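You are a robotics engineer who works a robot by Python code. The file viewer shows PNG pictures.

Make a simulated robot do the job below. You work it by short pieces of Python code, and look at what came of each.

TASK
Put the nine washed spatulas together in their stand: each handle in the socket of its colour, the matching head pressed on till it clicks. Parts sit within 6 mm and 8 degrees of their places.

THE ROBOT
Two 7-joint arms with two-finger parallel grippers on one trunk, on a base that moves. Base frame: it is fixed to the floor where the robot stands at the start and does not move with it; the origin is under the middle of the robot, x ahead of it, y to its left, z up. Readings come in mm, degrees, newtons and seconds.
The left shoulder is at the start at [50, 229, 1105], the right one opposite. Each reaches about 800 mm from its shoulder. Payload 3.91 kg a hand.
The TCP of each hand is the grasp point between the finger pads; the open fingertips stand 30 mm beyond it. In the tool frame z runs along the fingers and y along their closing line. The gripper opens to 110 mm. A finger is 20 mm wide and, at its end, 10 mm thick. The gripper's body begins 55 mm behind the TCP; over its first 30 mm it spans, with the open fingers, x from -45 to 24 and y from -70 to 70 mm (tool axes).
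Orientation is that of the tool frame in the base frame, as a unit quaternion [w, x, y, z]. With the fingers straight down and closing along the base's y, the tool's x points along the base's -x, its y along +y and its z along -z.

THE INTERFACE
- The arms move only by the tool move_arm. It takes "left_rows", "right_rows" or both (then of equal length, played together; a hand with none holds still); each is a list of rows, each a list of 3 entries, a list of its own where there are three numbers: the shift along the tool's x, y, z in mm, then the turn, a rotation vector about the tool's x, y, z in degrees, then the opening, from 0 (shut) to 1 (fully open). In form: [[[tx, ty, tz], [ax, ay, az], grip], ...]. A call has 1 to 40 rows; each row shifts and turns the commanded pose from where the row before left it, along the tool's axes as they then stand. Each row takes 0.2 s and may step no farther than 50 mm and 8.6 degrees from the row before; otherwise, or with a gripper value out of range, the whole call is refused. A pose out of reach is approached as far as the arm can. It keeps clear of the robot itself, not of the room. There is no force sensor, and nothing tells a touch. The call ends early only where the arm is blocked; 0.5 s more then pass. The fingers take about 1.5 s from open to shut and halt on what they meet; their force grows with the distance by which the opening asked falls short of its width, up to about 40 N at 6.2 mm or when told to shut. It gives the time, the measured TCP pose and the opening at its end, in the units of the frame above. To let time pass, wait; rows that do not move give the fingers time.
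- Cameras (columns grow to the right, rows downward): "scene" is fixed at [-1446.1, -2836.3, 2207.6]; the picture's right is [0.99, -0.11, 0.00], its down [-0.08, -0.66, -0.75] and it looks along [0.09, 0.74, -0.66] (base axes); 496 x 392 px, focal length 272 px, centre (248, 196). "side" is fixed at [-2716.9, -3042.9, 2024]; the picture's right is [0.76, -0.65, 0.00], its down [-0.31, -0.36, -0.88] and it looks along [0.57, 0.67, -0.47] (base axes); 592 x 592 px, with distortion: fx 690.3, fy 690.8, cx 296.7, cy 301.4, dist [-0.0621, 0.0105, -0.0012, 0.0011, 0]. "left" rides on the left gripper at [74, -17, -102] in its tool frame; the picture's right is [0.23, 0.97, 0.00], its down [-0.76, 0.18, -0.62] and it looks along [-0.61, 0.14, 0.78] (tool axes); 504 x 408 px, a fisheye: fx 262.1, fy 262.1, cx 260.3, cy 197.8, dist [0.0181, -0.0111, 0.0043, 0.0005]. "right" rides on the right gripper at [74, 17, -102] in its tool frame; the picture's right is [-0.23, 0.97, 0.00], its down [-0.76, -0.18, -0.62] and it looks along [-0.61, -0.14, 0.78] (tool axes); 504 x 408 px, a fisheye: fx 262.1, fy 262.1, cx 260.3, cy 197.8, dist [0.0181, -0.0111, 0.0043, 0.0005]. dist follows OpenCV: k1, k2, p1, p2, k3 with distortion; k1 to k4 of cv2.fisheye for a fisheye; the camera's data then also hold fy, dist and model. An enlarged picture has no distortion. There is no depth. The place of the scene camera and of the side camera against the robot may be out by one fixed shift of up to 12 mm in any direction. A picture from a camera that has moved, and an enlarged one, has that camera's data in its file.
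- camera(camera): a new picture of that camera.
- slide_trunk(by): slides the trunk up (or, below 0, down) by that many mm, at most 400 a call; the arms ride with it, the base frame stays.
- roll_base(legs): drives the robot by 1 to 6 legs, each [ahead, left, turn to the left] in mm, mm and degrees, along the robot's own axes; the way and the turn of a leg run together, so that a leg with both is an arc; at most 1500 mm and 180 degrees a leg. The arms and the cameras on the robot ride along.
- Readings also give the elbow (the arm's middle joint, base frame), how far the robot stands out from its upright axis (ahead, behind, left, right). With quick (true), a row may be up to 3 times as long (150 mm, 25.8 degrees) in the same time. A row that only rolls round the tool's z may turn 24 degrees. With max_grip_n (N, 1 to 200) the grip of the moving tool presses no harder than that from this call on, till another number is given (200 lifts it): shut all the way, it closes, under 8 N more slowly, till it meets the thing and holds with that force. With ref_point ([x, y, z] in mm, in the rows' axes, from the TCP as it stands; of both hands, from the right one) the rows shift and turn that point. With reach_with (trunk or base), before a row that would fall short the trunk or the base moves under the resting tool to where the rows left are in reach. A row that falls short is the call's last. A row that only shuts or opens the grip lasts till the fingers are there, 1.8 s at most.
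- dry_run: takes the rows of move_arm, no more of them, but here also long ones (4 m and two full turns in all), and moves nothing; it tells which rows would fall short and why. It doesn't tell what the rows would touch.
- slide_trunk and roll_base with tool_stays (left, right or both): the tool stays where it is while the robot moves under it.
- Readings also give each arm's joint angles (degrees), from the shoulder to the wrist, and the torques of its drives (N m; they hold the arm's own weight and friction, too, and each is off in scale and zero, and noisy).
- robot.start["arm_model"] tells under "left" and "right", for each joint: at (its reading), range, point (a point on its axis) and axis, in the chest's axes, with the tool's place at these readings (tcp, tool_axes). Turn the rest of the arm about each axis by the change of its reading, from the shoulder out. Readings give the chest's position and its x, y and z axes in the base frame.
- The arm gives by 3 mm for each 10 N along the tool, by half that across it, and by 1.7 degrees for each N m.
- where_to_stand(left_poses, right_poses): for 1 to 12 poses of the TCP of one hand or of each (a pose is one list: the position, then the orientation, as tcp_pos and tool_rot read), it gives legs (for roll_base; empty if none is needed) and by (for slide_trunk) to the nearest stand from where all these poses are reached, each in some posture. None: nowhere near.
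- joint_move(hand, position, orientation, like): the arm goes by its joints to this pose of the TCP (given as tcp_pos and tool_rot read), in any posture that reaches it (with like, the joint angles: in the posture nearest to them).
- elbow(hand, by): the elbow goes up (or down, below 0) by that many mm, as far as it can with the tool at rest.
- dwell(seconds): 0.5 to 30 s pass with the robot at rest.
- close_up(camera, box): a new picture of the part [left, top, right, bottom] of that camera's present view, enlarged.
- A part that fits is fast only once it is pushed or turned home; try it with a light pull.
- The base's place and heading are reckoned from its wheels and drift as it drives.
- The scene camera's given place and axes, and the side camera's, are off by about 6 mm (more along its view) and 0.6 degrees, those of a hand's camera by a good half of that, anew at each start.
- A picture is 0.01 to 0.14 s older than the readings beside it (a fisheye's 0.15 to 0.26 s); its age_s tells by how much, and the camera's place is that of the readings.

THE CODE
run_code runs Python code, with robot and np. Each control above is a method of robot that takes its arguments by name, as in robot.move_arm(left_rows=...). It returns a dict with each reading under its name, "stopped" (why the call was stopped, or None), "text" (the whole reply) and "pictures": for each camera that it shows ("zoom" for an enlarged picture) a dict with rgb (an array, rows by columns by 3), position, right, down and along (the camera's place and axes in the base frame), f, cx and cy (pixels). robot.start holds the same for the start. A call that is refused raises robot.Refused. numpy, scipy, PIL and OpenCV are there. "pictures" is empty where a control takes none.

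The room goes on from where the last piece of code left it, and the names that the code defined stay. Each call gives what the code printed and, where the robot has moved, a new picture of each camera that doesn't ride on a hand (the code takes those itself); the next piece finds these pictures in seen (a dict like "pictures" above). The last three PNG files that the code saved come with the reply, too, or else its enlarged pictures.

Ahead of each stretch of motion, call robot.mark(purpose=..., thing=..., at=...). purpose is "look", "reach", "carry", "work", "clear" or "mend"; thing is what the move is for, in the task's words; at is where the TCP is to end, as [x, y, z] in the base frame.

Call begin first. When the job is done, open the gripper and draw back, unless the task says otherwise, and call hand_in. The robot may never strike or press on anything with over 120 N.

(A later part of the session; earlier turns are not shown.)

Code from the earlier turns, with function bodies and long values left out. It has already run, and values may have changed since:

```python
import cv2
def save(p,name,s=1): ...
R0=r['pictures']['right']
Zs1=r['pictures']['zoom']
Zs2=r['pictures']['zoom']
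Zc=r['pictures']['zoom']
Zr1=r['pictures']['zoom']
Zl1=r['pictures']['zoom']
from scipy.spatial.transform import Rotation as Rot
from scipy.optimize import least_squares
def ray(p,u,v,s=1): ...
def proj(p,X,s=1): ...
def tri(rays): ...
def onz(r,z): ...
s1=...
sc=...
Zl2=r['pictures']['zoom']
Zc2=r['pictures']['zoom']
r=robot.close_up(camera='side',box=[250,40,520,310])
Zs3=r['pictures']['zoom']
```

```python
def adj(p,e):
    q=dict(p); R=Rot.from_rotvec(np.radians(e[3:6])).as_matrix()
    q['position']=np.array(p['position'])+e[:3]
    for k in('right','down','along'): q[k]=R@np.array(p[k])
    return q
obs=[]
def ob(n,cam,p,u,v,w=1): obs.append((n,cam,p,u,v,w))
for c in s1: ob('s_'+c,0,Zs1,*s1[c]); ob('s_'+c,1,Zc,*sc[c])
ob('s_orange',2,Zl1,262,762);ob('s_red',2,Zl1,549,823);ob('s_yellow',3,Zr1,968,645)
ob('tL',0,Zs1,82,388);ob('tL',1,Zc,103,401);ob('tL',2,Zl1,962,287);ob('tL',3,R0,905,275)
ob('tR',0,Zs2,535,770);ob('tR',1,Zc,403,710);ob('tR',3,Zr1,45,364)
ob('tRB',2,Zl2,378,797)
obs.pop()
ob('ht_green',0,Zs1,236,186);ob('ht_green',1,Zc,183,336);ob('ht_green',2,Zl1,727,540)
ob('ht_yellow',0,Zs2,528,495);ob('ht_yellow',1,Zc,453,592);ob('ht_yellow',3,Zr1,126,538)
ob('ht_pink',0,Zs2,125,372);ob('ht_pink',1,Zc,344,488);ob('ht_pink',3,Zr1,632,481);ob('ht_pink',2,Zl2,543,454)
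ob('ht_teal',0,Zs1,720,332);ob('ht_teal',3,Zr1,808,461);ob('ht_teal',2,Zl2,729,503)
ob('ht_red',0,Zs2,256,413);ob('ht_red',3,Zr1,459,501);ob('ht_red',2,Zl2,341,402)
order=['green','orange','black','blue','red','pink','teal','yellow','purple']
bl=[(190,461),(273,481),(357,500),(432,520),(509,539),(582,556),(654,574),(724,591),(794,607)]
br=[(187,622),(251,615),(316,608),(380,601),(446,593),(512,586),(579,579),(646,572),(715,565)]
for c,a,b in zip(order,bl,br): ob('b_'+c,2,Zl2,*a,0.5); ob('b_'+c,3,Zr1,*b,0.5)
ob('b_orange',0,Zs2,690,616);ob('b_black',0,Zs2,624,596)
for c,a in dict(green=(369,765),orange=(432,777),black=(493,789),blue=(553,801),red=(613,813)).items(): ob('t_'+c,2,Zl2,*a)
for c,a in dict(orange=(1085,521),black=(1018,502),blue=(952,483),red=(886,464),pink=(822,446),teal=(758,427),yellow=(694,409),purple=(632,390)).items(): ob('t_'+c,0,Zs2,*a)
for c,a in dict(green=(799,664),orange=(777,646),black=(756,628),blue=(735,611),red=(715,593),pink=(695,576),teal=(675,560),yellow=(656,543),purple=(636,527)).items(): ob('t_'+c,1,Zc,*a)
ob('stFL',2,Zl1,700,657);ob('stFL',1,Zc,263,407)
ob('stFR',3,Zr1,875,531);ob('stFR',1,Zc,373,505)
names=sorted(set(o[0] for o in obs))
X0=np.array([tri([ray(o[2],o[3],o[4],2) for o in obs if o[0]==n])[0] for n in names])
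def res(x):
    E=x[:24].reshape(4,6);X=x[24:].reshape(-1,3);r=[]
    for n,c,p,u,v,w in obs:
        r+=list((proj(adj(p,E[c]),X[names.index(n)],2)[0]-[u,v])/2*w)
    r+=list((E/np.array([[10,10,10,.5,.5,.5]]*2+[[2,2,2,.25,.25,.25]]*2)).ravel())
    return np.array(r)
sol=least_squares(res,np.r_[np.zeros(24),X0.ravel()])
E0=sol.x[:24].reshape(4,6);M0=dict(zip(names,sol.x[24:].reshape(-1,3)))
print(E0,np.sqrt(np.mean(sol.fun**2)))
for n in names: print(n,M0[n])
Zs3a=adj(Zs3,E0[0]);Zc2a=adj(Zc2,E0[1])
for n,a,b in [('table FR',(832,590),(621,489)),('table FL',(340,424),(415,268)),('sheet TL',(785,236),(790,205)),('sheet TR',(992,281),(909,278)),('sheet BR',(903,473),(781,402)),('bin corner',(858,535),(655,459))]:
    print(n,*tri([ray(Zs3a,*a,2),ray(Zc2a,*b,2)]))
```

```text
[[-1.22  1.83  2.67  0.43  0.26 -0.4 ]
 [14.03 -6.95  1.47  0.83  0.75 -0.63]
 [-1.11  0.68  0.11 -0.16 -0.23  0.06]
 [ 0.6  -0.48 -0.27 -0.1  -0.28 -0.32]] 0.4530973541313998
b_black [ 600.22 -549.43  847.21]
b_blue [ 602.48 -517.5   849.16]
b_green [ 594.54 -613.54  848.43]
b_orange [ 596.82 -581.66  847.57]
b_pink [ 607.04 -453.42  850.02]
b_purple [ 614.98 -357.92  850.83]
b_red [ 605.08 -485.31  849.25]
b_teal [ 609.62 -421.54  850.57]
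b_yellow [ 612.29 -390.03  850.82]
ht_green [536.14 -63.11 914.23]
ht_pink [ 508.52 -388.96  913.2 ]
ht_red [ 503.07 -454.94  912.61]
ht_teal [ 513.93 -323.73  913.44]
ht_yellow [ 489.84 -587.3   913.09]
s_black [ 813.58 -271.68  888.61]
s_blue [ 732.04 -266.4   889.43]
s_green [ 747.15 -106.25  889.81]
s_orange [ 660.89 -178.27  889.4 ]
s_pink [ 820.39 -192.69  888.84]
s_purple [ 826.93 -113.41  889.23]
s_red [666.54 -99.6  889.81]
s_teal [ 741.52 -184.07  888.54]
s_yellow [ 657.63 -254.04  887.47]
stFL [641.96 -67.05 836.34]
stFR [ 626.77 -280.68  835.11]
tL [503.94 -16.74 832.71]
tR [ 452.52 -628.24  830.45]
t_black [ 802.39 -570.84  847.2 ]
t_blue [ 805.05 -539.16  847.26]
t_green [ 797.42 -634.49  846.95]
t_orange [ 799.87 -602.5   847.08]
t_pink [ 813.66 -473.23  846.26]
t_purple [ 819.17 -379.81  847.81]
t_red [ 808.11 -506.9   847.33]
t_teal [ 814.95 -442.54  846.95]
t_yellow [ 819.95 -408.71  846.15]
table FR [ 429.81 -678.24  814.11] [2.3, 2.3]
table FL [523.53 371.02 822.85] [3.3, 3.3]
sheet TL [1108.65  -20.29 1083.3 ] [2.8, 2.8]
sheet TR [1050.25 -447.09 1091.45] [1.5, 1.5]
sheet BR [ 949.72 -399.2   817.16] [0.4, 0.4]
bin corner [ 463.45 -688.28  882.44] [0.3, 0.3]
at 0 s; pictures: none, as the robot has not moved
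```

```python
AM=robot.start['arm_model']
def fk(h,q,full=False):
    m=AM[h];R=np.eye(3);t=np.zeros(3);pts=[];axs=[]
    for i in range(7):
        a=np.array(m['axis'][i]);a=a/np.linalg.norm(a);p=np.array(m['point'][i])
        pts.append(R@p+t);axs.append(R@a)
        Ri=Rot.from_rotvec(a*np.radians(q[i]-m['at'][i])).as_matrix()
        t=R@(p-Ri@p)+t;R=R@Ri
    P=R@np.array(m['tcp'])+t;RR=R@np.array(m['tool_axes']).T
    return (P,RR,np.array(pts),np.array(axs)) if full else (P,RR)
def ik(h,P,R,q0,it=60,wnull=0.3):
    q=np.array(q0,float);rg=np.array(AM[h]['range']);mid=rg.mean(1);hw=(rg[:,1]-rg[:,0])/2
    for k in range(it):
        p,r,pts,axs=fk(h,q,True)
        e=np.r_[(P-p)/300,Rot.from_matrix(R@r.T).as_rotvec()]
        J=np.vstack([np.cross(axs,p-pts).T/300,axs.T])
        Ji=J.T@np.linalg.inv(J@J.T+1e-3*np.eye(6))
        g=-((q-mid)/hw)**5*wnull*(k<it-10)
        dq=Ji@e+(np.eye(7)-np.linalg.pinv(J)@J)@g
        dq*=min(1,0.3/max(abs(dq).max(),1e-9))
        q=np.clip(q+np.degrees(dq),rg[:,0],rg[:,1])
    p,r,pts,axs=fk(h,q,True)
    return q,np.linalg.norm(P-p),np.degrees(Rot.from_matrix(R@r.T).magnitude()),pts[3],(np.minimum(q-rg[:,0],rg[:,1]-q)).min()
def Rz(d): return Rot.from_euler('z',d,degrees=True).as_matrix()
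def Ry(d): return Rot.from_euler('y',d,degrees=True).as_matrix()
def Rx(d): return Rot.from_euler('x',d,degrees=True).as_matrix()
def fr(x,z): x=np.array(x,float);z=np.array(z,float); return np.array([x,np.cross(z,x),z]).T
def Rpick(a): return Ry(a)@fr([1,0,0],[0,0,-1])
def Rplace(a,phi): return Rz(phi)@Ry(-90)@Rpick(a)
print(Rpick(20),Rplace(20,0))
RHl=fr([0,1,0],[0,0,-1]); RHr=fr([0,-1,0],[0,0,-1])
def test(ub,vb,zc,a=20,phi=30):
    C=np.array([ub,vb,zc])
    for nm,qs in [('same',[30,60,17,80,127,-90,-150]),('flip',[30,60,17,80,-53,90,20])]:
        print(nm)
        for v in(-183,-440):
            q,e,er,el,mg=ik('right',np.array([35,v,870])-C,Rpick(a),qs);print(' pick',v,q.round(),round(e),round(er),(el+C).round(),round(mg))
        for u,v in[(80,80),(80,-80),(-80,80),(-80,-80)]:
            q2,e,er,el,mg=ik('right',np.array([u-20,v,1000])-C,Rplace(a,phi),q);print(' place',u,v,q2.round(),round(e),round(er),(el+C).round(),round(mg))
    for nm,RH in[('cam left',RHl),('cam right',RHr)]:
        print(nm)
        for P in[(-215,103,870),(-215,-290,870),(-215,-423,870),(-215,-423,1000),(80,80,1100),(80,-80,1100),(-80,-80,1100),(-80,80,1100)]:
            q,e,er,el,mg=ik('left',np.array(P)-C,RH,[60,30,-60,80,-67,90,0 if nm=='cam left' else -150]);print(' ',P,q.round(),round(e),round(er),(el+C).round(),round(mg))
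test(-490,-190,1230)
```

```text
[[ 0.94  0.   -0.34]
 [ 0.   -1.    0.  ]
 [-0.34  0.   -0.94]] [[ 0.34  0.    0.94]
 [ 0.   -1.    0.  ]
 [ 0.94  0.   -0.34]]
same
 pick -183 [  71.  -22.  -73.    2.   73.  -91. -157.] 5 1 [-172. -286. 1145.] 0
 pick -440 [  71.   27.  -89.   50.   90.  -92. -157.] 0 0 [-169. -540. 1137.] 15
 place 80 80 [  63.  -20.  -88.   54.   -4.  -47. -102.] 0 0 [-186. -293. 1103.] 3
 place 80 -80 [  63.   11.  -89.   91.   -3.  -51. -102.] 0 0 [-165. -460. 1092.] 34
 place -80 80 [  48.  -17.  -90.   84.  -18.  -73. -105.] 0 0 [-225. -307. 1036.] 6
 place -80 -80 [  48.   12.  -89.  117.  -17.  -76. -107.] 0 0 [-213. -464. 1023.] 27
flip
 pick -183 [ 71. -22. -88.   2. -92.  91.  23.] 6 0 [-174. -286. 1141.] 0
 pick -440 [ 74.  26. -97.  50. -84.  89.  23.] 0 0 [-165. -539. 1150.] 26
 place 80 80 [  83.  -23. -120.   55. -164.   45.  106.] 24 3 [-164. -282. 1189.] 0
 place 80 -80 [  90.    4. -121.   92. -164.   52.  114.] 38 14 [-130. -426. 1219.] 0
 place -80 80 [  86.  -23. -119.   85. -164.   75.  114.] 42 5 [-163. -282. 1202.] 0
 place -80 -80 [ 107.  -15. -136.  117. -164.   80.  142.] 14 4 [-153. -324. 1302.] 0
cam left
  (-215, 103, 870) [  23.   74.  -57.  131. -124.   76.  146.] 0 0 [-391.  333. 1141.] 13
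  (-215, -290, 870) [  34.   -5.  -73.   97. -147.  109.  172.] 0 0 [-264.   -5.  978.] 0
  (-215, -423, 870) [  43.  -23.  -80.   64. -141.   97.  172.] 54 4 [-247. -100. 1030.] 0
  (-215, -423, 1000) [  61.  -23.  -76.   74. -123.  108.  172.] 63 7 [-194. -100. 1101.] 0
  (80, 80, 1100) [ 103.   38. -101.   69.  -79.   91.  120.] 0 0 [-189.  214. 1283.] 24
  (80, -80, 1100) [ 104.   18. -103.   65.  -74.   88.  135.] 0 0 [-147.  117. 1297.] 27
  (-80, -80, 1100) [ 117.   33. -111.  110.  -70.   78.  161.] 0 0 [-196.  192. 1346.] 11
  (-80, 80, 1100) [107.  62. -99. 114. -80.  92. 142.] 0 0 [-282.  302. 1275.] 23
cam right
  (-215, 103, 870) [  39.   76.  -74.  131. -122.   73.  -32.] 0 0 [-378.  335. 1160.] 13
  (-215, -290, 870) [  72.   -4. -106.   97. -110.   78.   17.] 0 0 [-150.   -4. 1128.] 19
  (-215, -423, 870) [  62.  -23.  -99.   64. -114.   84.    5.] 50 5 [-197. -100. 1096.] 0
  (-215, -423, 1000) [ 88. -23. -96.  73. -91.  85.  11.] 46 5 [-163. -100. 1216.] 0
  (80, 80, 1100) [ 102.   38. -100.   69.  -80.   91.  -60.] 0 0 [-189.  214. 1281.] 24
  (80, -80, 1100) [ 102.   18. -101.   65.  -77.   89.  -45.] 0 0 [-146.  119. 1290.] 26
  (-80, -80, 1100) [ 108.   35. -100.  110.  -76.   86.  -17.] 0 0 [-187.  201. 1309.] 29
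  (-80, 80, 1100) [105.  62. -97. 114. -81.  93. -38.] 0 0 [-281.  303. 1271.] 22
at 0 s; pictures: none, as the robot has not moved
```

```python
for n,a,b in [('hip',(276,634),(243,418)),('knee',(411,805),(326,535)),('toe',(346,1087),(246,675))]:
    print(n,*tri([ray(Zs3a,*a,2),ray(Zc2a,*b,2)]))
def ony(r,y):
    o,d=r; return o+d*(y-o[1])/d[1]
for y in(-50,-100,-150): print('pelvis front',ony(ray(Zc2a,279,372,2),y),ony(ray(Zs3a,294,572,2),y),'chest',ony(ray(Zc2a,370,195,2),y))
def marg(h,P,R,base,q0):
    ub,vb,hd,zc=base;B=Rz(hd).T
    q,e,er,el,mg=ik(h,B@(np.array(P,float)-[ub,vb,zc]),B@R,q0,it=35)
    rg=np.array(AM[h]['range']);m=np.minimum(q-rg[:,0],rg[:,1]-q);m[3]=min((q[3]-20)/1.5,144-q[3])
    return m.min()-e-er,q
import time
t=time.time()
for vb in(-160,-110,-60,-10,40):
  for zc in(1150,1230):
    base=(-480,vb,0,zc);a=15;phi=25
    o=[marg('right',(35,v,870),Rpick(a),base,[60,20,-80,50,90,-92,-150])[0] for v in(-183,-440)]
    o2=[marg('right',(u-20,v,1000),Rplace(a,phi),base,[60,0,-88,70,0,-50,-100])[0] for u,v in[(80,80),(-80,80),(-80,-80)]]
    o3=[marg('right',P,RHr,base,[70,20,-90,90,90,-90,-60])[0] for P in[(-215,103,870),(-215,-160,870),(-215,-291,870),(-215,-423,870),(80,80,1100),(80,-80,1100),(-80,80,1100),(-80,-80,1100)]]
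    o4=[marg('left',P,RHr,base,[70,20,-90,90,-90,90,-30])[0] for P in[(-215,103,870),(-215,-160,870),(-215,-226,870),(-215,-291,870),(80,80,1100),(80,-80,1100),(-80,80,1100),(-80,-80,1100)]]
    print(base,np.round(o),np.round(o2),'Rheads',np.round(o3),'Lheads',np.round(o4))
print(time.time()-t)
```

```text
hip [-110.89 -178.42  751.59] [1.0, 1.0]
knee [ 152.9  -180.04  436.12] [0.0, 0.0]
toe [  71.25 -133.68   -4.51] [5.8, 5.8]
pelvis front [ 13.17 -50.   789.24] [ 40.48 -50.   775.7 ] chest [ 122.36  -50.   1168.7 ]
pelvis front [ -12.7  -100.    814.65] [  -5.64 -100.    796.61] chest [  94.54 -100.   1187.32]
pelvis front [ -38.57 -150.    840.07] [ -51.75 -150.    817.52] chest [  66.71 -150.   1205.94]
(-480, -160, 0, 1150) [22. 22.] [ 9.  6. 15.] Rheads [-109.   21.    5.    2. -202.  -38. -112.   22.] Lheads [ 2. 21. 23. 12. 18. 20. 17. 25.]
(-480, -160, 0, 1230) [16. 18.] [ 8.  9. 23.] Rheads [-117.   28.   13.   10. -223.    7.  -94.   24.] Lheads [10. 28. 24. 13. 24. 26. 23. 30.]
(-480, -110, 0, 1150) [23. 15.] [19. 15.  8.] Rheads [ -14.   14.    2.    4. -148.   12.    1.   23.] Lheads [ 1. 26. 15.  4. 19. 19. 20. 27.]
(-480, -110, 0, 1230) [21. 11.] [18. 18. 16.] Rheads [  -8.   21.   11.   12. -201.   18.    3.   28.] Lheads [10. 27. 15.  4. 25. 25. 25. 31.]
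(-480, -60, 0, 1150) [23.  7.] [28. 24.  1.] Rheads [  8.   8.   1.   9. -87.  16.  12.  23.] Lheads [  3.  18.   6. -49.  20.  14.  23.  27.]
(-480, -60, 0, 1230) [25.  3.] [27. 27. 10.] Rheads [  9.  16.  10.  16. -47.  22.  13.  28.] Lheads [ 11.  18.   7. -51.  25.  20.  28.  32.]
(-480, -10, 0, 1150) [23. -1.] [ 37.  17. -30.] Rheads [ 16.   4.   2.  15. -34.  17.  22.  22.] Lheads [   7.    9.  -23. -143.   20.    0.   25.   25.]
(-480, -10, 0, 1230) [27. -6.] [36. 25.  6.] Rheads [17. 12. 11. 22.  3. 22. 23. 27.] Lheads [  15.   10.  -21. -156.   26.   10.   29.   26.]
(-480, 40, 0, 1150) [ 22. -11.] [ 36.   9. -58.] Rheads [25.  2.  6. 22. 10. 17. 23. 21.] Lheads [  12.    0. -115. -238.   19.  -54.   26.   16.]
(-480, 40, 0, 1230) [ 24. -17.] [43. 17.  4.] Rheads [26. 10. 14. 29. 16. 23. 28. 26.] Lheads [  20.    1. -124. -259.   25. -113.   31.   17.]
4.2238380908966064
at 0 s; pictures: none, as the robot has not moved
```

```python
robot.mark(purpose='reach',thing='purple handle',at=[510,-718,1185])
r=robot.roll_base(legs=[[265,-274,-5]])
print(r['text']); ST=r
PICS=[]
def Rq(q): return Rot.from_quat([q[1],q[2],q[3],q[0]]).as_matrix()
def shot(cam,box=None,name=None,s=2):
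    r=robot.camera(camera=cam) if box is None else robot.close_up(camera=cam,box=[int(round(b)) for b in box])
    p=dict(r['pictures'][cam if box is None else 'zoom']);p['cam']=cam;p['id']=len(PICS);p['st']=ST
    PICS.append(p)
    if name: save(p,name,s)
    return p
pl=shot('left',name='l.png');pr=shot('right',name='r.png')
print(pl['position'],pr['position'],pl['id'])
```

```text
time: 3.2
left_tcp_pos: [587.5, -342.1, 1150.8]
left_tool_rot: [0.0, 0.046, 0.999, 0.0]
left_gripper_width: 109.9
left_joint angles: [111.8, 5.3, -70.1, 88.0, -67.5, 111.1, -89.2]
left_joint torques: [11.06, 1.61, 4.83, -2.09, 0.09, 0.06, 0.02]
left_elbow: [596.4, -65.8, 1227.2]
right_tcp_pos: [496.6, -705.3, 1185.2]
right_tool_rot: [0.0, 0.043, 0.999, 0.0]
right_gripper_width: 110.2
right_joint angles: [14.5, 118.3, 16.7, 104.6, 127.3, -110.8, 22.2]
right_joint torques: [5.43, 8.47, 3.39, -2.82, -0.01, -0.03, -0.02]
right_elbow: [226.7, -771.4, 1257.9]
trunk travel left (down, up): [-325.0, 178.0]
robot x, y, heading: [246.5, -270.4, -5.1]
stands out: [407.0, 295.0, 300.0, 570.0]
chest position: [241.7, -271.7, 1104.3]
chest axes: [[0.9959, -0.09, -0.0002], [0.09, 0.9959, 0.0002], [0.0002, -0.0002, 1.0]]
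[ 511.7 -351.7 1253.6] [ 424.2 -681.4 1286.4] 0
at 3 s; pictures: scene, side, l.png, r.png
```

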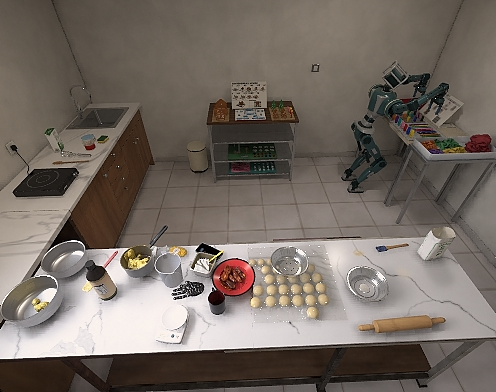

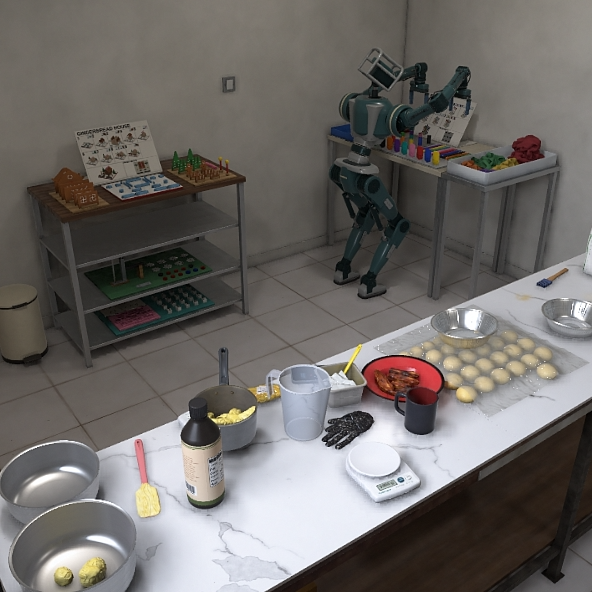

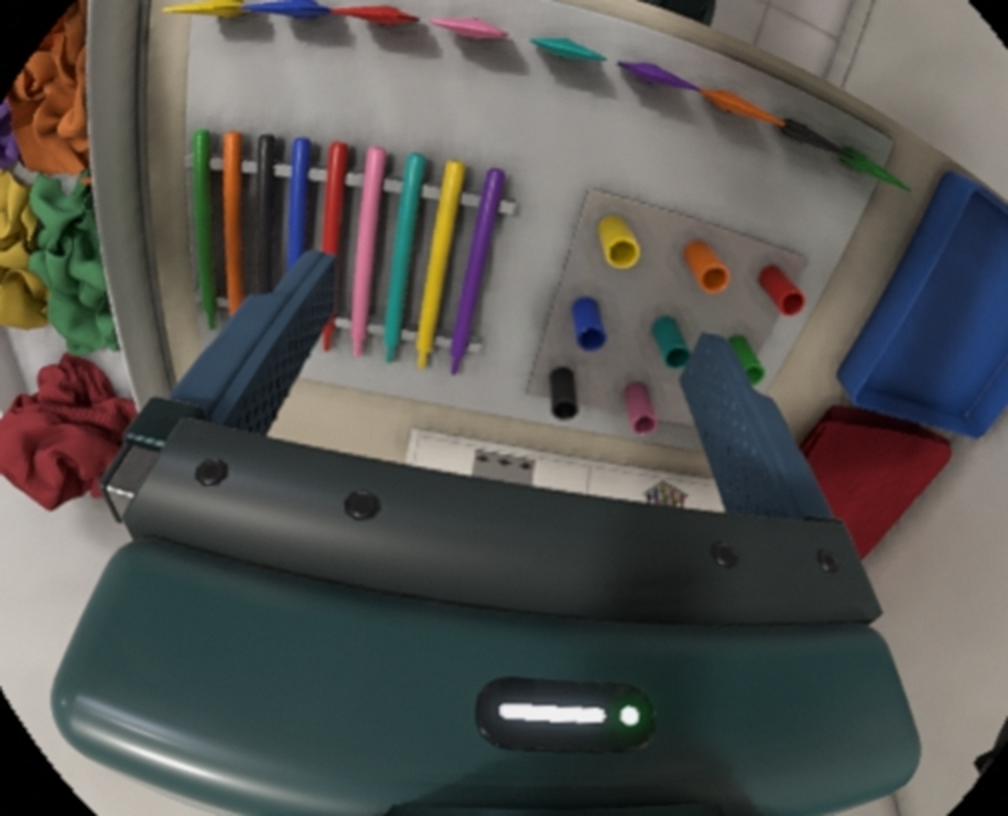

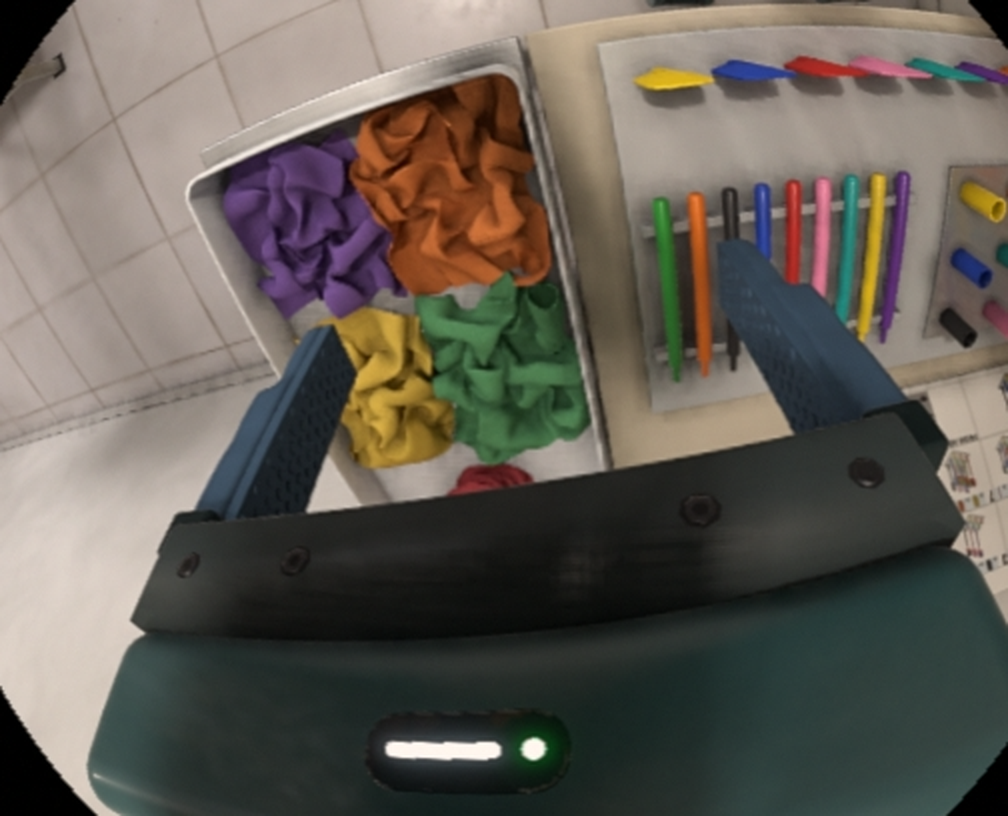

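```python
print({k:v for k,v in r.items() if k not in('text','pictures')})
a=shot('left',[80,55,265,195],'a.png');b=shot('left',[260,90,410,225],'b.png');c=shot('left',[205,0,305,50],'c.png')
for p in(a,b,c):
    print({k:(v.tolist() if hasattr(v,'tolist') else v) for k,v in p.items() if k not in('rgb','st')})
```

```text
{'stopped': None, 'time': 3.2, 'left_tcp_pos': [587.5, -342.1, 1150.8], 'left_tool_rot': [0.0, 0.046, 0.999, 0.0], 'left_gripper_width': 109.9, 'left_joint angles': [111.8, 5.3, -70.1, 88.0, -67.5, 111.1, -89.2], 'left_joint torques': [11.06, 1.61, 4.83, -2.09, 0.09, 0.06, 0.02], 'left_elbow': [596.4, -65.8, 1227.2], 'right_tcp_pos': [496.6, -705.3, 1185.2], 'right_tool_rot': [0.0, 0.043, 0.999, 0.0], 'right_gripper_width': 110.2, 'right_joint angles': [14.5, 118.3, 16.7, 104.6, 127.3, -110.8, 22.2], 'right_joint torques': [5.43, 8.47, 3.39, -2.82, -0.01, -0.03, -0.02], 'right_elbow': [226.7, -771.4, 1257.9], 'trunk travel left (down, up)': [-325.0, 178.0], 'robot x, y, heading': [246.5, -270.4, -5.1], 'stands out': [407.0, 295.0, 300.0, 570.0], 'chest position': [241.7, -271.7, 1104.3], 'chest axes': [[0.9959, -0.09, -0.0002], [0.09, 0.9959, 0.0002], [0.0002, -0.0002, 1.0]]}
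{'position': [511.7, -351.7, 1253.6], 'right': [-0.1391, 0.9902, -0.0002], 'down': [0.7743, 0.1088, 0.6234], 'along': [0.6173, 0.0866, -0.7819], 'f': 531.7, 'cx': 493.3, 'cy': 450.0, 'age_s': 0.184, 'cam': 'left', 'id': 2}
{'position': [511.7, -351.7, 1253.6], 'right': [-0.1391, 0.9902, -0.0002], 'down': [0.7743, 0.1088, 0.6234], 'along': [0.6173, 0.0866, -0.7819], 'f': 737.7, 'cx': 0.5, 'cy': 390.0, 'age_s': 0.184, 'cam': 'left', 'id': 3}
{'position': [511.7, -351.7, 1253.6], 'right': [-0.1391, 0.9902, -0.0002], 'down': [0.7743, 0.1088, 0.6234], 'along': [0.6173, 0.0866, -0.7819], 'f': 1054.2, 'cx': 279.2, 'cy': 1082.7, 'age_s': 0.184, 'cam': 'left', 'id': 4}
at 3 s; pictures: a.png, b.png, c.png
```

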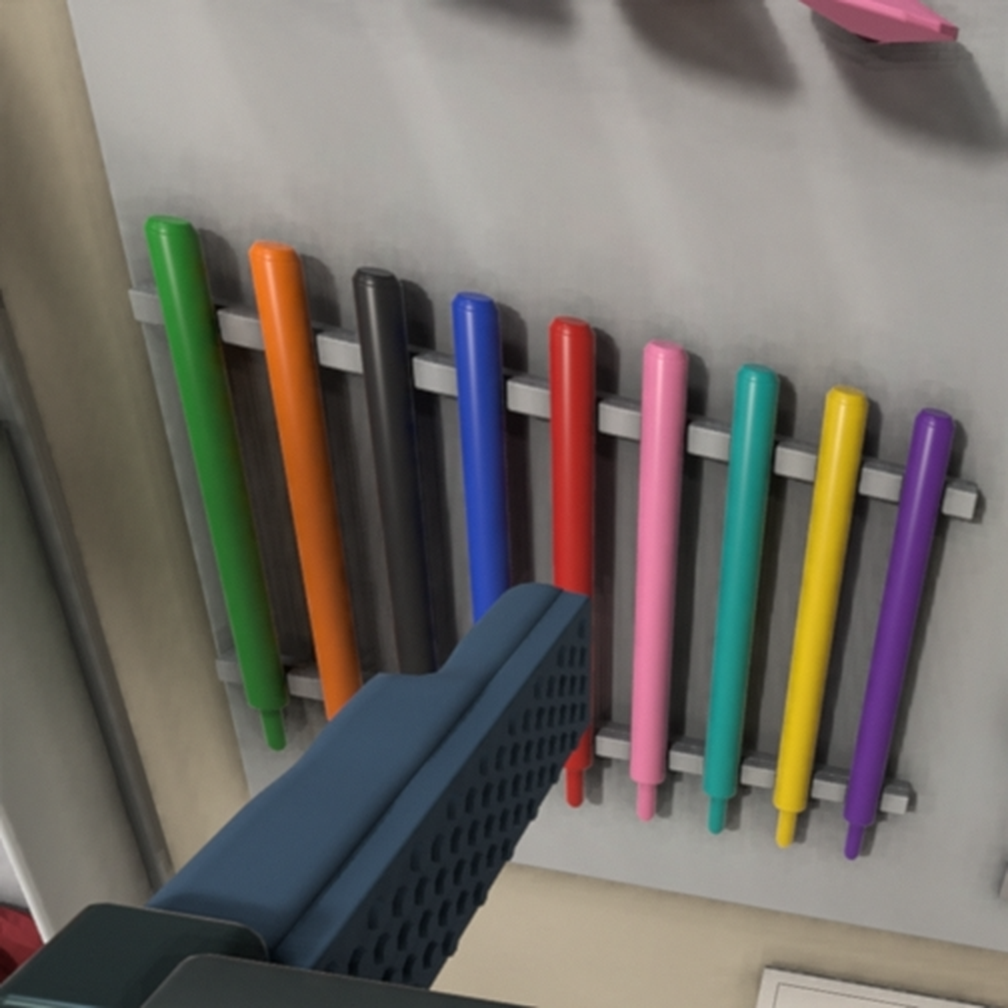

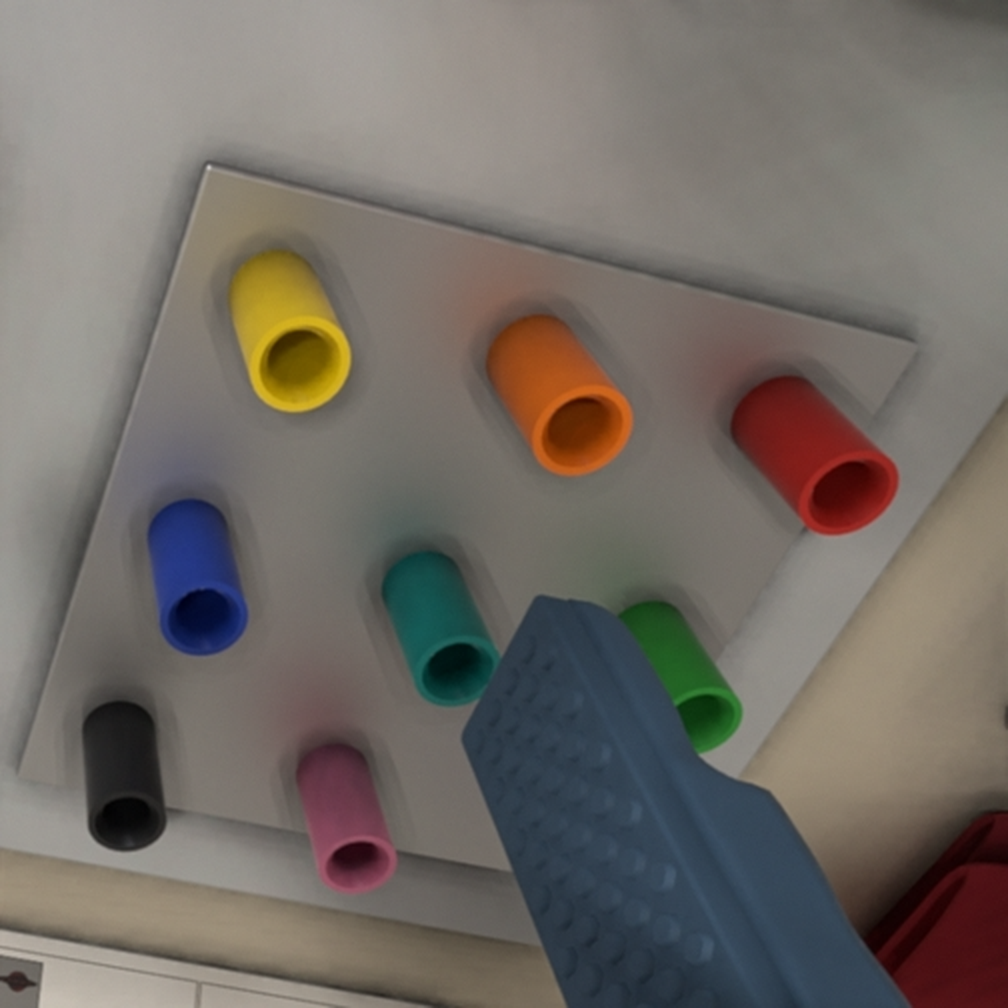

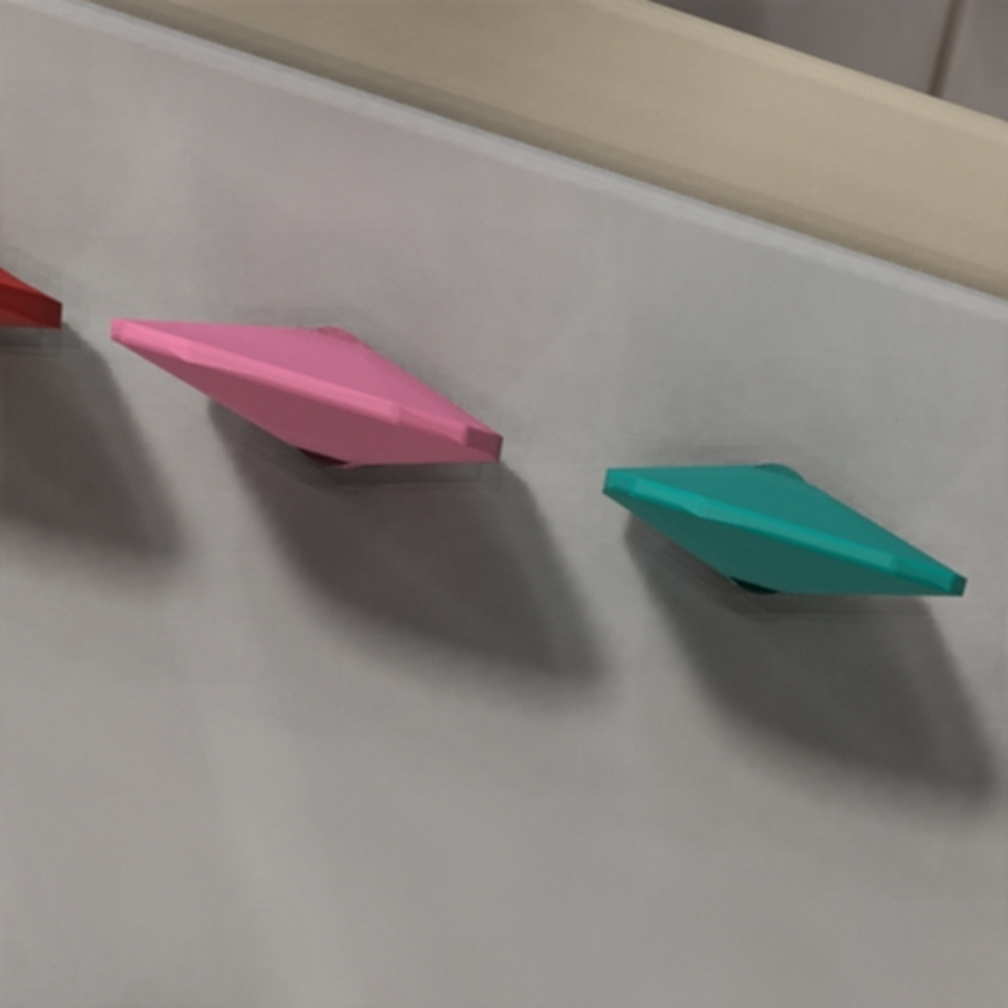

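```python
shot('left',[75,0,215,40]);shot('left',[300,10,460,110]);
shot('right',[310,75,470,200],'a.png');shot('right',[420,75,503,185]);shot('right',[310,15,470,60])
robot.mark(purpose='reach',thing='purple handle',at=[497,-705,1305])
r=robot.slide_trunk(by=120);ST=r
print(r['text'])
pl=shot('left',name='l.png');pr=shot('right',name='r.png')
for p in(pl,pr):
    print({k:(v.tolist() if hasattr(v,'tolist') else v) for k,v in p.items() if k not in('rgb','st')})
```

```text
time: 5.3
left_tcp_pos: [588.2, -342.0, 1270.3]
left_tool_rot: [-0.001, 0.044, 0.999, 0.0]
left_gripper_width: 109.9
left_joint angles: [111.5, 5.4, -70.1, 88.2, -67.7, 111.1, -89.1]
left_joint torques: [11.51, 1.24, 5.33, -1.88, 0.11, 0.12, -0.04]
left_elbow: [600.9, -63.4, 1346.3]
right_tcp_pos: [497.3, -706.4, 1303.8]
right_tool_rot: [0.0, 0.043, 0.999, 0.0]
right_gripper_width: 110.2
right_joint angles: [14.6, 118.1, 16.7, 104.7, 127.1, -110.8, 22.3]
right_joint torques: [4.27, 8.92, 3.71, -3.36, 0.1, -0.1, -0.06]
right_elbow: [228.1, -770.9, 1378.5]
trunk travel left (down, up): [-445.0, 58.0]
robot x, y, heading: [246.7, -270.6, -5.1]
stands out: [407.0, 295.0, 300.0, 570.0]
chest position: [242.7, -271.0, 1225.3]
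chest axes: [[0.9959, -0.09, -0.0002], [0.09, 0.9959, 0.0001], [0.0002, -0.0001, 1.0]]
{'position': [513.3, -352.0, 1372.2], 'right': [-0.1407, 0.99, 0.0003], 'down': [0.7756, 0.11, 0.6216], 'along': [0.6153, 0.0877, -0.7833], 'f': 262.1, 'cx': 260.3, 'cy': 197.8, 'fy': 262.1, 'dist': [0.0181, -0.0111, 0.0043, 0.0005], 'model': 'fisheye', 'age_s': 0.195, 'cam': 'left', 'id': 10}
{'position': [425.7, -681.9, 1405.2], 'right': [0.3133, 0.9497, 0.0015], 'down': [0.7417, -0.2456, 0.6242], 'along': [0.5932, -0.1944, -0.7813], 'f': 262.1, 'cx': 260.3, 'cy': 197.8, 'fy': 262.1, 'dist': [0.0181, -0.0111, 0.0043, 0.0005], 'model': 'fisheye', 'age_s': 0.169, 'cam': 'right', 'id': 11}
at 5 s; pictures: scene, side, a.png, l.png, r.png
```

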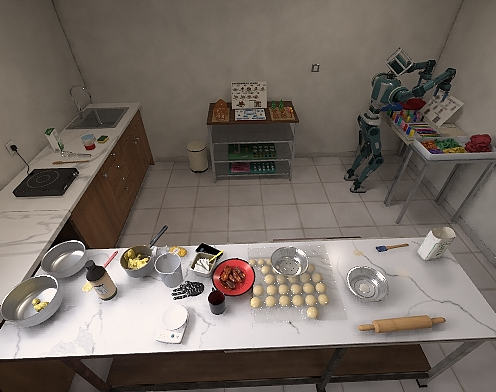

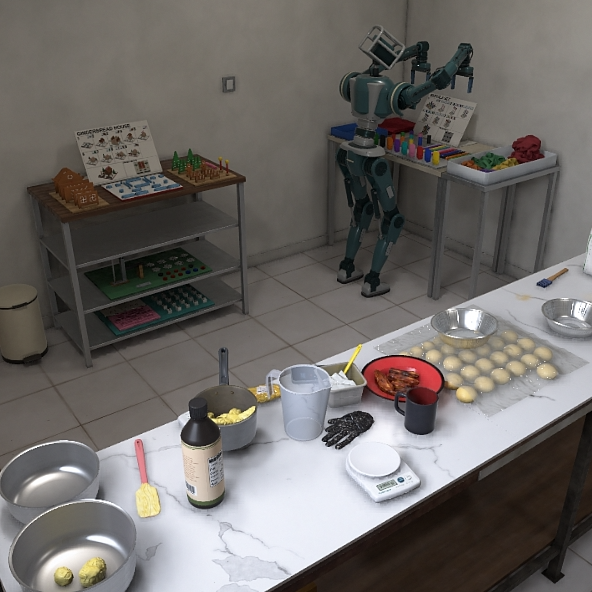

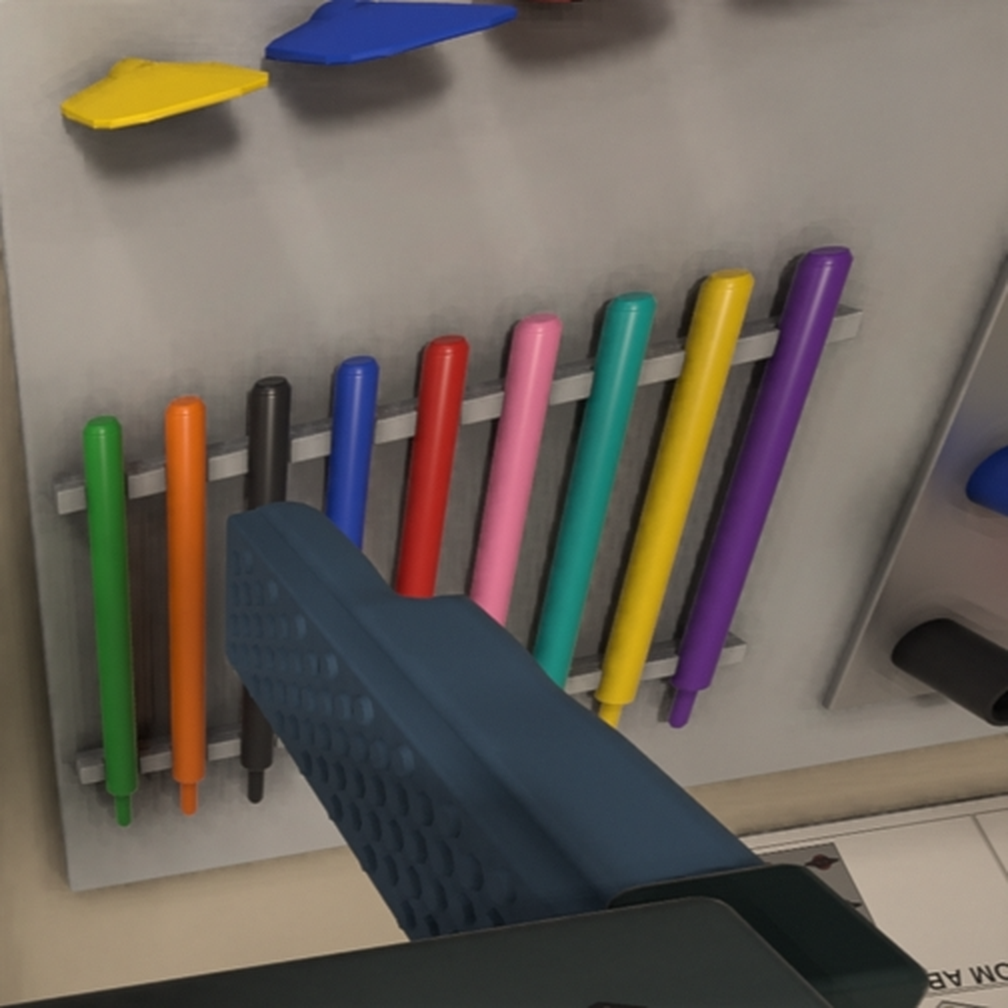

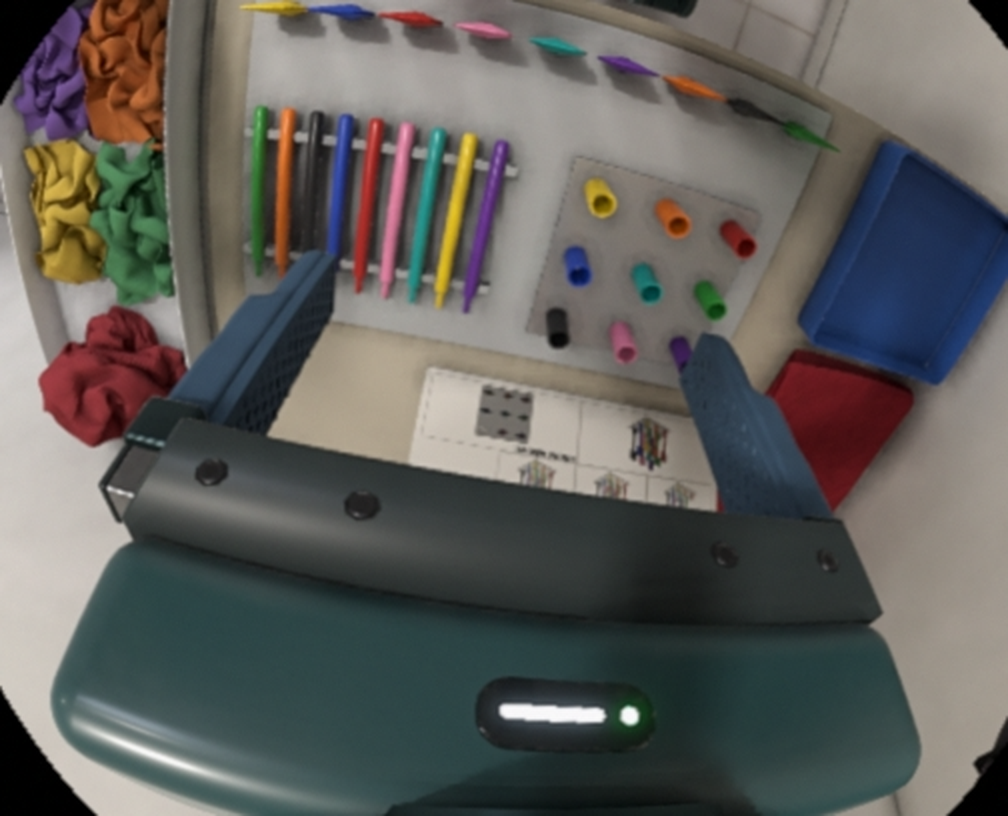

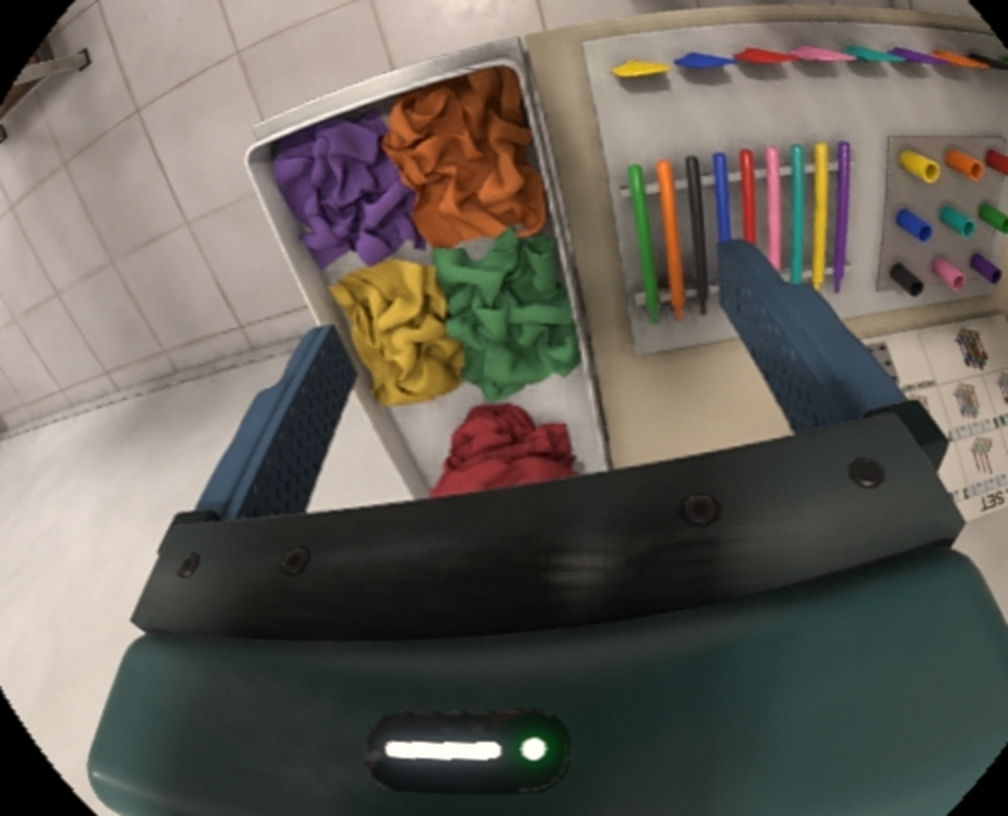

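```python
shot('left',[115,45,265,165]);shot('left',[260,70,385,195]);shot('left',[115,0,260,35]);shot('left',[255,10,425,85])
shot('right',[305,62,435,170]);shot('right',[435,62,503,155]);shot('right',[300,15,460,50])
shot('left',[225,180,345,240],'c.png')
shot('side',[372,110,471,209]);shot('scene',[380,90,463,156])
src=r'''
import numpy as np, cv2
from scipy.spatial.transform import Rotation as Rot
from scipy.ndimage import map_coordinates, gaussian_filter
HUE=dict(red=(0,12),orange=(25,10),yellow=(48,10),green=(120,25),teal=(172,14),blue=(226,14),purple=(275,20),pink=(333,16))
def cls(rgb,c):
    a=np.asarray(rgb,np.float32).reshape(-1,1,3)/255
    h,s,v=cv2.cvtColor(np.clip(a,0,1),cv2.COLOR_RGB2HSV).reshape(-1,3).T
    if c=='black': m=(v<0.27)&(s<0.3)
    elif c=='finger': m=(abs(h-205)<13)&(s>0.28)&(s<0.68)&(v<0.6)
    else:
        h0,dh=HUE[c]; m=(abs((h-h0+180)%360-180)<dh)&(s>(0.27 if c=='pink' else 0.5))&(v>0.1)
    return m.reshape(np.shape(rgb)[:-1])
def pj(p,C,R,X):
    c=(X-C)@R
    return c[:,:2]/c[:,2:3]*p['f']+[p['cx'],p['cy']],c[:,2]
def find_edges(p,C,R,X,col,rng,step=4):
    uv,z=pj(p,C,R,X)
    if z.min()<15: return None
    H,W=p['rgb'].shape[:2]
    if uv[:,0].max()<0 or uv[:,1].max()<0 or uv[:,0].min()>W or uv[:,1].min()>H: return None
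    if 'sm' not in p: p['sm']=gaussian_filter(np.asarray(p['rgb'],np.float32),(0.7,0.7,0))
    idx=cv2.convexHull(uv.astype(np.float32),returnPoints=False)[:,0]
    a=uv[idx];b=np.roll(a,-1,0);L=np.linalg.norm(b-a,axis=1);cum=np.r_[0,np.cumsum(L)]
    s=np.arange(0.5,cum[-1],max(step,cum[-1]/150));k=np.searchsorted(cum,s,'right')-1
    t=(s-cum[k])/L[k];q=a[k]+(b[k]-a[k])*t[:,None]
    d=(b[k]-a[k])/L[k][:,None];n=np.c_[d[:,1],-d[:,0]]
    n*=np.sign(((q-a.mean(0))*n).sum(1))[:,None]
    i=idx[k];j=np.roll(idx,-1)[k];t=t/z[j]/(t/z[j]+(1-t)/z[i])
    rp=max(2.0,rng*p['f']/z.mean());m=int(np.ceil(rp*2))+8
    o=np.arange(-m,m+1)*0.5
    P=q[:,None,:]+n[:,None,:]*o[None,:,None]
    ok=(P[...,0].min(1)>1)&(P[...,1].min(1)>1)&(P[...,0].max(1)<W-2)&(P[...,1].max(1)<H-2)
    if ok.sum()<3: return None
    P=P[ok];i,j,t,q,n=i[ok],j[ok],t[ok],q[ok],n[ok]
    pr=np.stack([map_coordinates(p['sm'][...,c],[P[...,1],P[...,0]],order=1) for c in range(3)],-1)
    g=np.zeros(pr.shape[:2]);g[:,2:-2]=np.linalg.norm(pr[:,4:]-pr[:,:-4],axis=2)
    ins=cls(pr,col);fin=cls(pr,'finger')
    good=np.zeros_like(ins);good[:,5:-5]=ins[:,:-10]&~ins[:,10:]&~fin[:,10:]
    pk=np.zeros_like(ins);pk[:,1:-1]=(g[:,1:-1]>=g[:,2:])&(g[:,1:-1]>g[:,:-2])
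    sc=g*(good&pk)*(abs(o)<=rp)*np.exp(-0.5*(o/rp)**2)
    b_=sc.argmax(1);r_=np.arange(len(b_));ok=sc[r_,b_]>14
    b_=np.clip(b_,1,len(o)-2);g0,g1,g2=g[r_,b_-1],g[r_,b_],g[r_,b_+1]
    off=o[b_]+0.5*np.clip(0.5*(g0-g2)/np.minimum(g0-2*g1+g2,-1e-6),-1,1)
    if ok.sum()<3: return None
    return dict(i=i[ok],j=j[ok],t=t[ok],n=n[ok],e=(q+n*off[:,None])[ok])
def eres(p,C,R,X,E):
    Y=X[E['i']]*(1-E['t'])[:,None]+X[E['j']]*E['t'][:,None]
    uv,z=pj(p,C,R,Y)
    return ((uv-E['e'])*E['n']).sum(1),z
'''
open('vis.py','w').write(src);exec(src)
COL=['purple','pink','black','green','teal','blue','red','orange','yellow']
GRID=dict(purple=(1,1),pink=(1,0),black=(1,-1),green=(0,1),teal=(0,0),blue=(0,-1),red=(-1,1),orange=(-1,0),yellow=(-1,-1))
HORD=['purple','yellow','teal','pink','red','blue','black','orange','green']
DORD=['green','black','orange','purple','teal','pink','red','blue','yellow']
# rough new map from the left camera
b=PICS[3];a=PICS[2]
for c,uv in dict(yellow=(300,364),orange=(582,429),red=(849,492),blue=(204,620),teal=(457,671),black=(127,821),pink=(356,864)).items(): print(c,onz(ray(b,*uv,2),889),M0['s_'+c])
for c,uv in dict(green=(170,224),purple=(935,416),pink=(665,348)).items(): print(c,onz(ray(a,*uv,2),849),M0['b_'+c])
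for c,uv in dict(green=(277,748),purple=(851,858),pink=(646,820)).items(): print(c,onz(ray(a,*uv,2),849),M0['t_'+c])
print(onz(ray(PICS[4],295,381,2),913),onz(ray(PICS[4],798,536,2),913))
p=shot('side',[400,140,440,180],'a.png');p=shot('side',[415,135,455,175],'b.png')
```

```text
yellow [ 652.75 -254.18  889.  ] [ 657.63 -254.04  887.47]
orange [ 659.85 -175.27  889.  ] [ 660.89 -178.27  889.4 ]
red [667.39 -95.92 889.  ] [666.54 -99.6  889.81]
blue [ 732.23 -261.31  889.  ] [ 732.04 -266.4   889.43]
teal [ 739.24 -182.56  889.  ] [ 741.52 -184.07  888.54]
black [ 810.47 -268.84  889.  ] [ 813.58 -271.68  888.61]
pink [ 818.21 -190.23  889.  ] [ 820.39 -192.69  888.84]
green [ 591.22 -606.98  849.  ] [ 594.54 -613.54  848.43]
purple [ 614.69 -356.06  849.  ] [ 614.98 -357.92  850.83]
pink [ 605.79 -450.44  849.  ] [ 607.04 -453.42  850.02]
green [ 789.96 -625.82  849.  ] [ 797.42 -634.49  846.95]
purple [ 814.68 -374.01  849.  ] [ 819.17 -379.81  847.81]
pink [ 806.14 -468.47  849.  ] [ 813.66 -473.23  846.26]
[ 506.29 -385.37  913.  ] [ 512.5  -320.77  913.  ]
at 5 s; pictures: c.png, a.png, b.png
```

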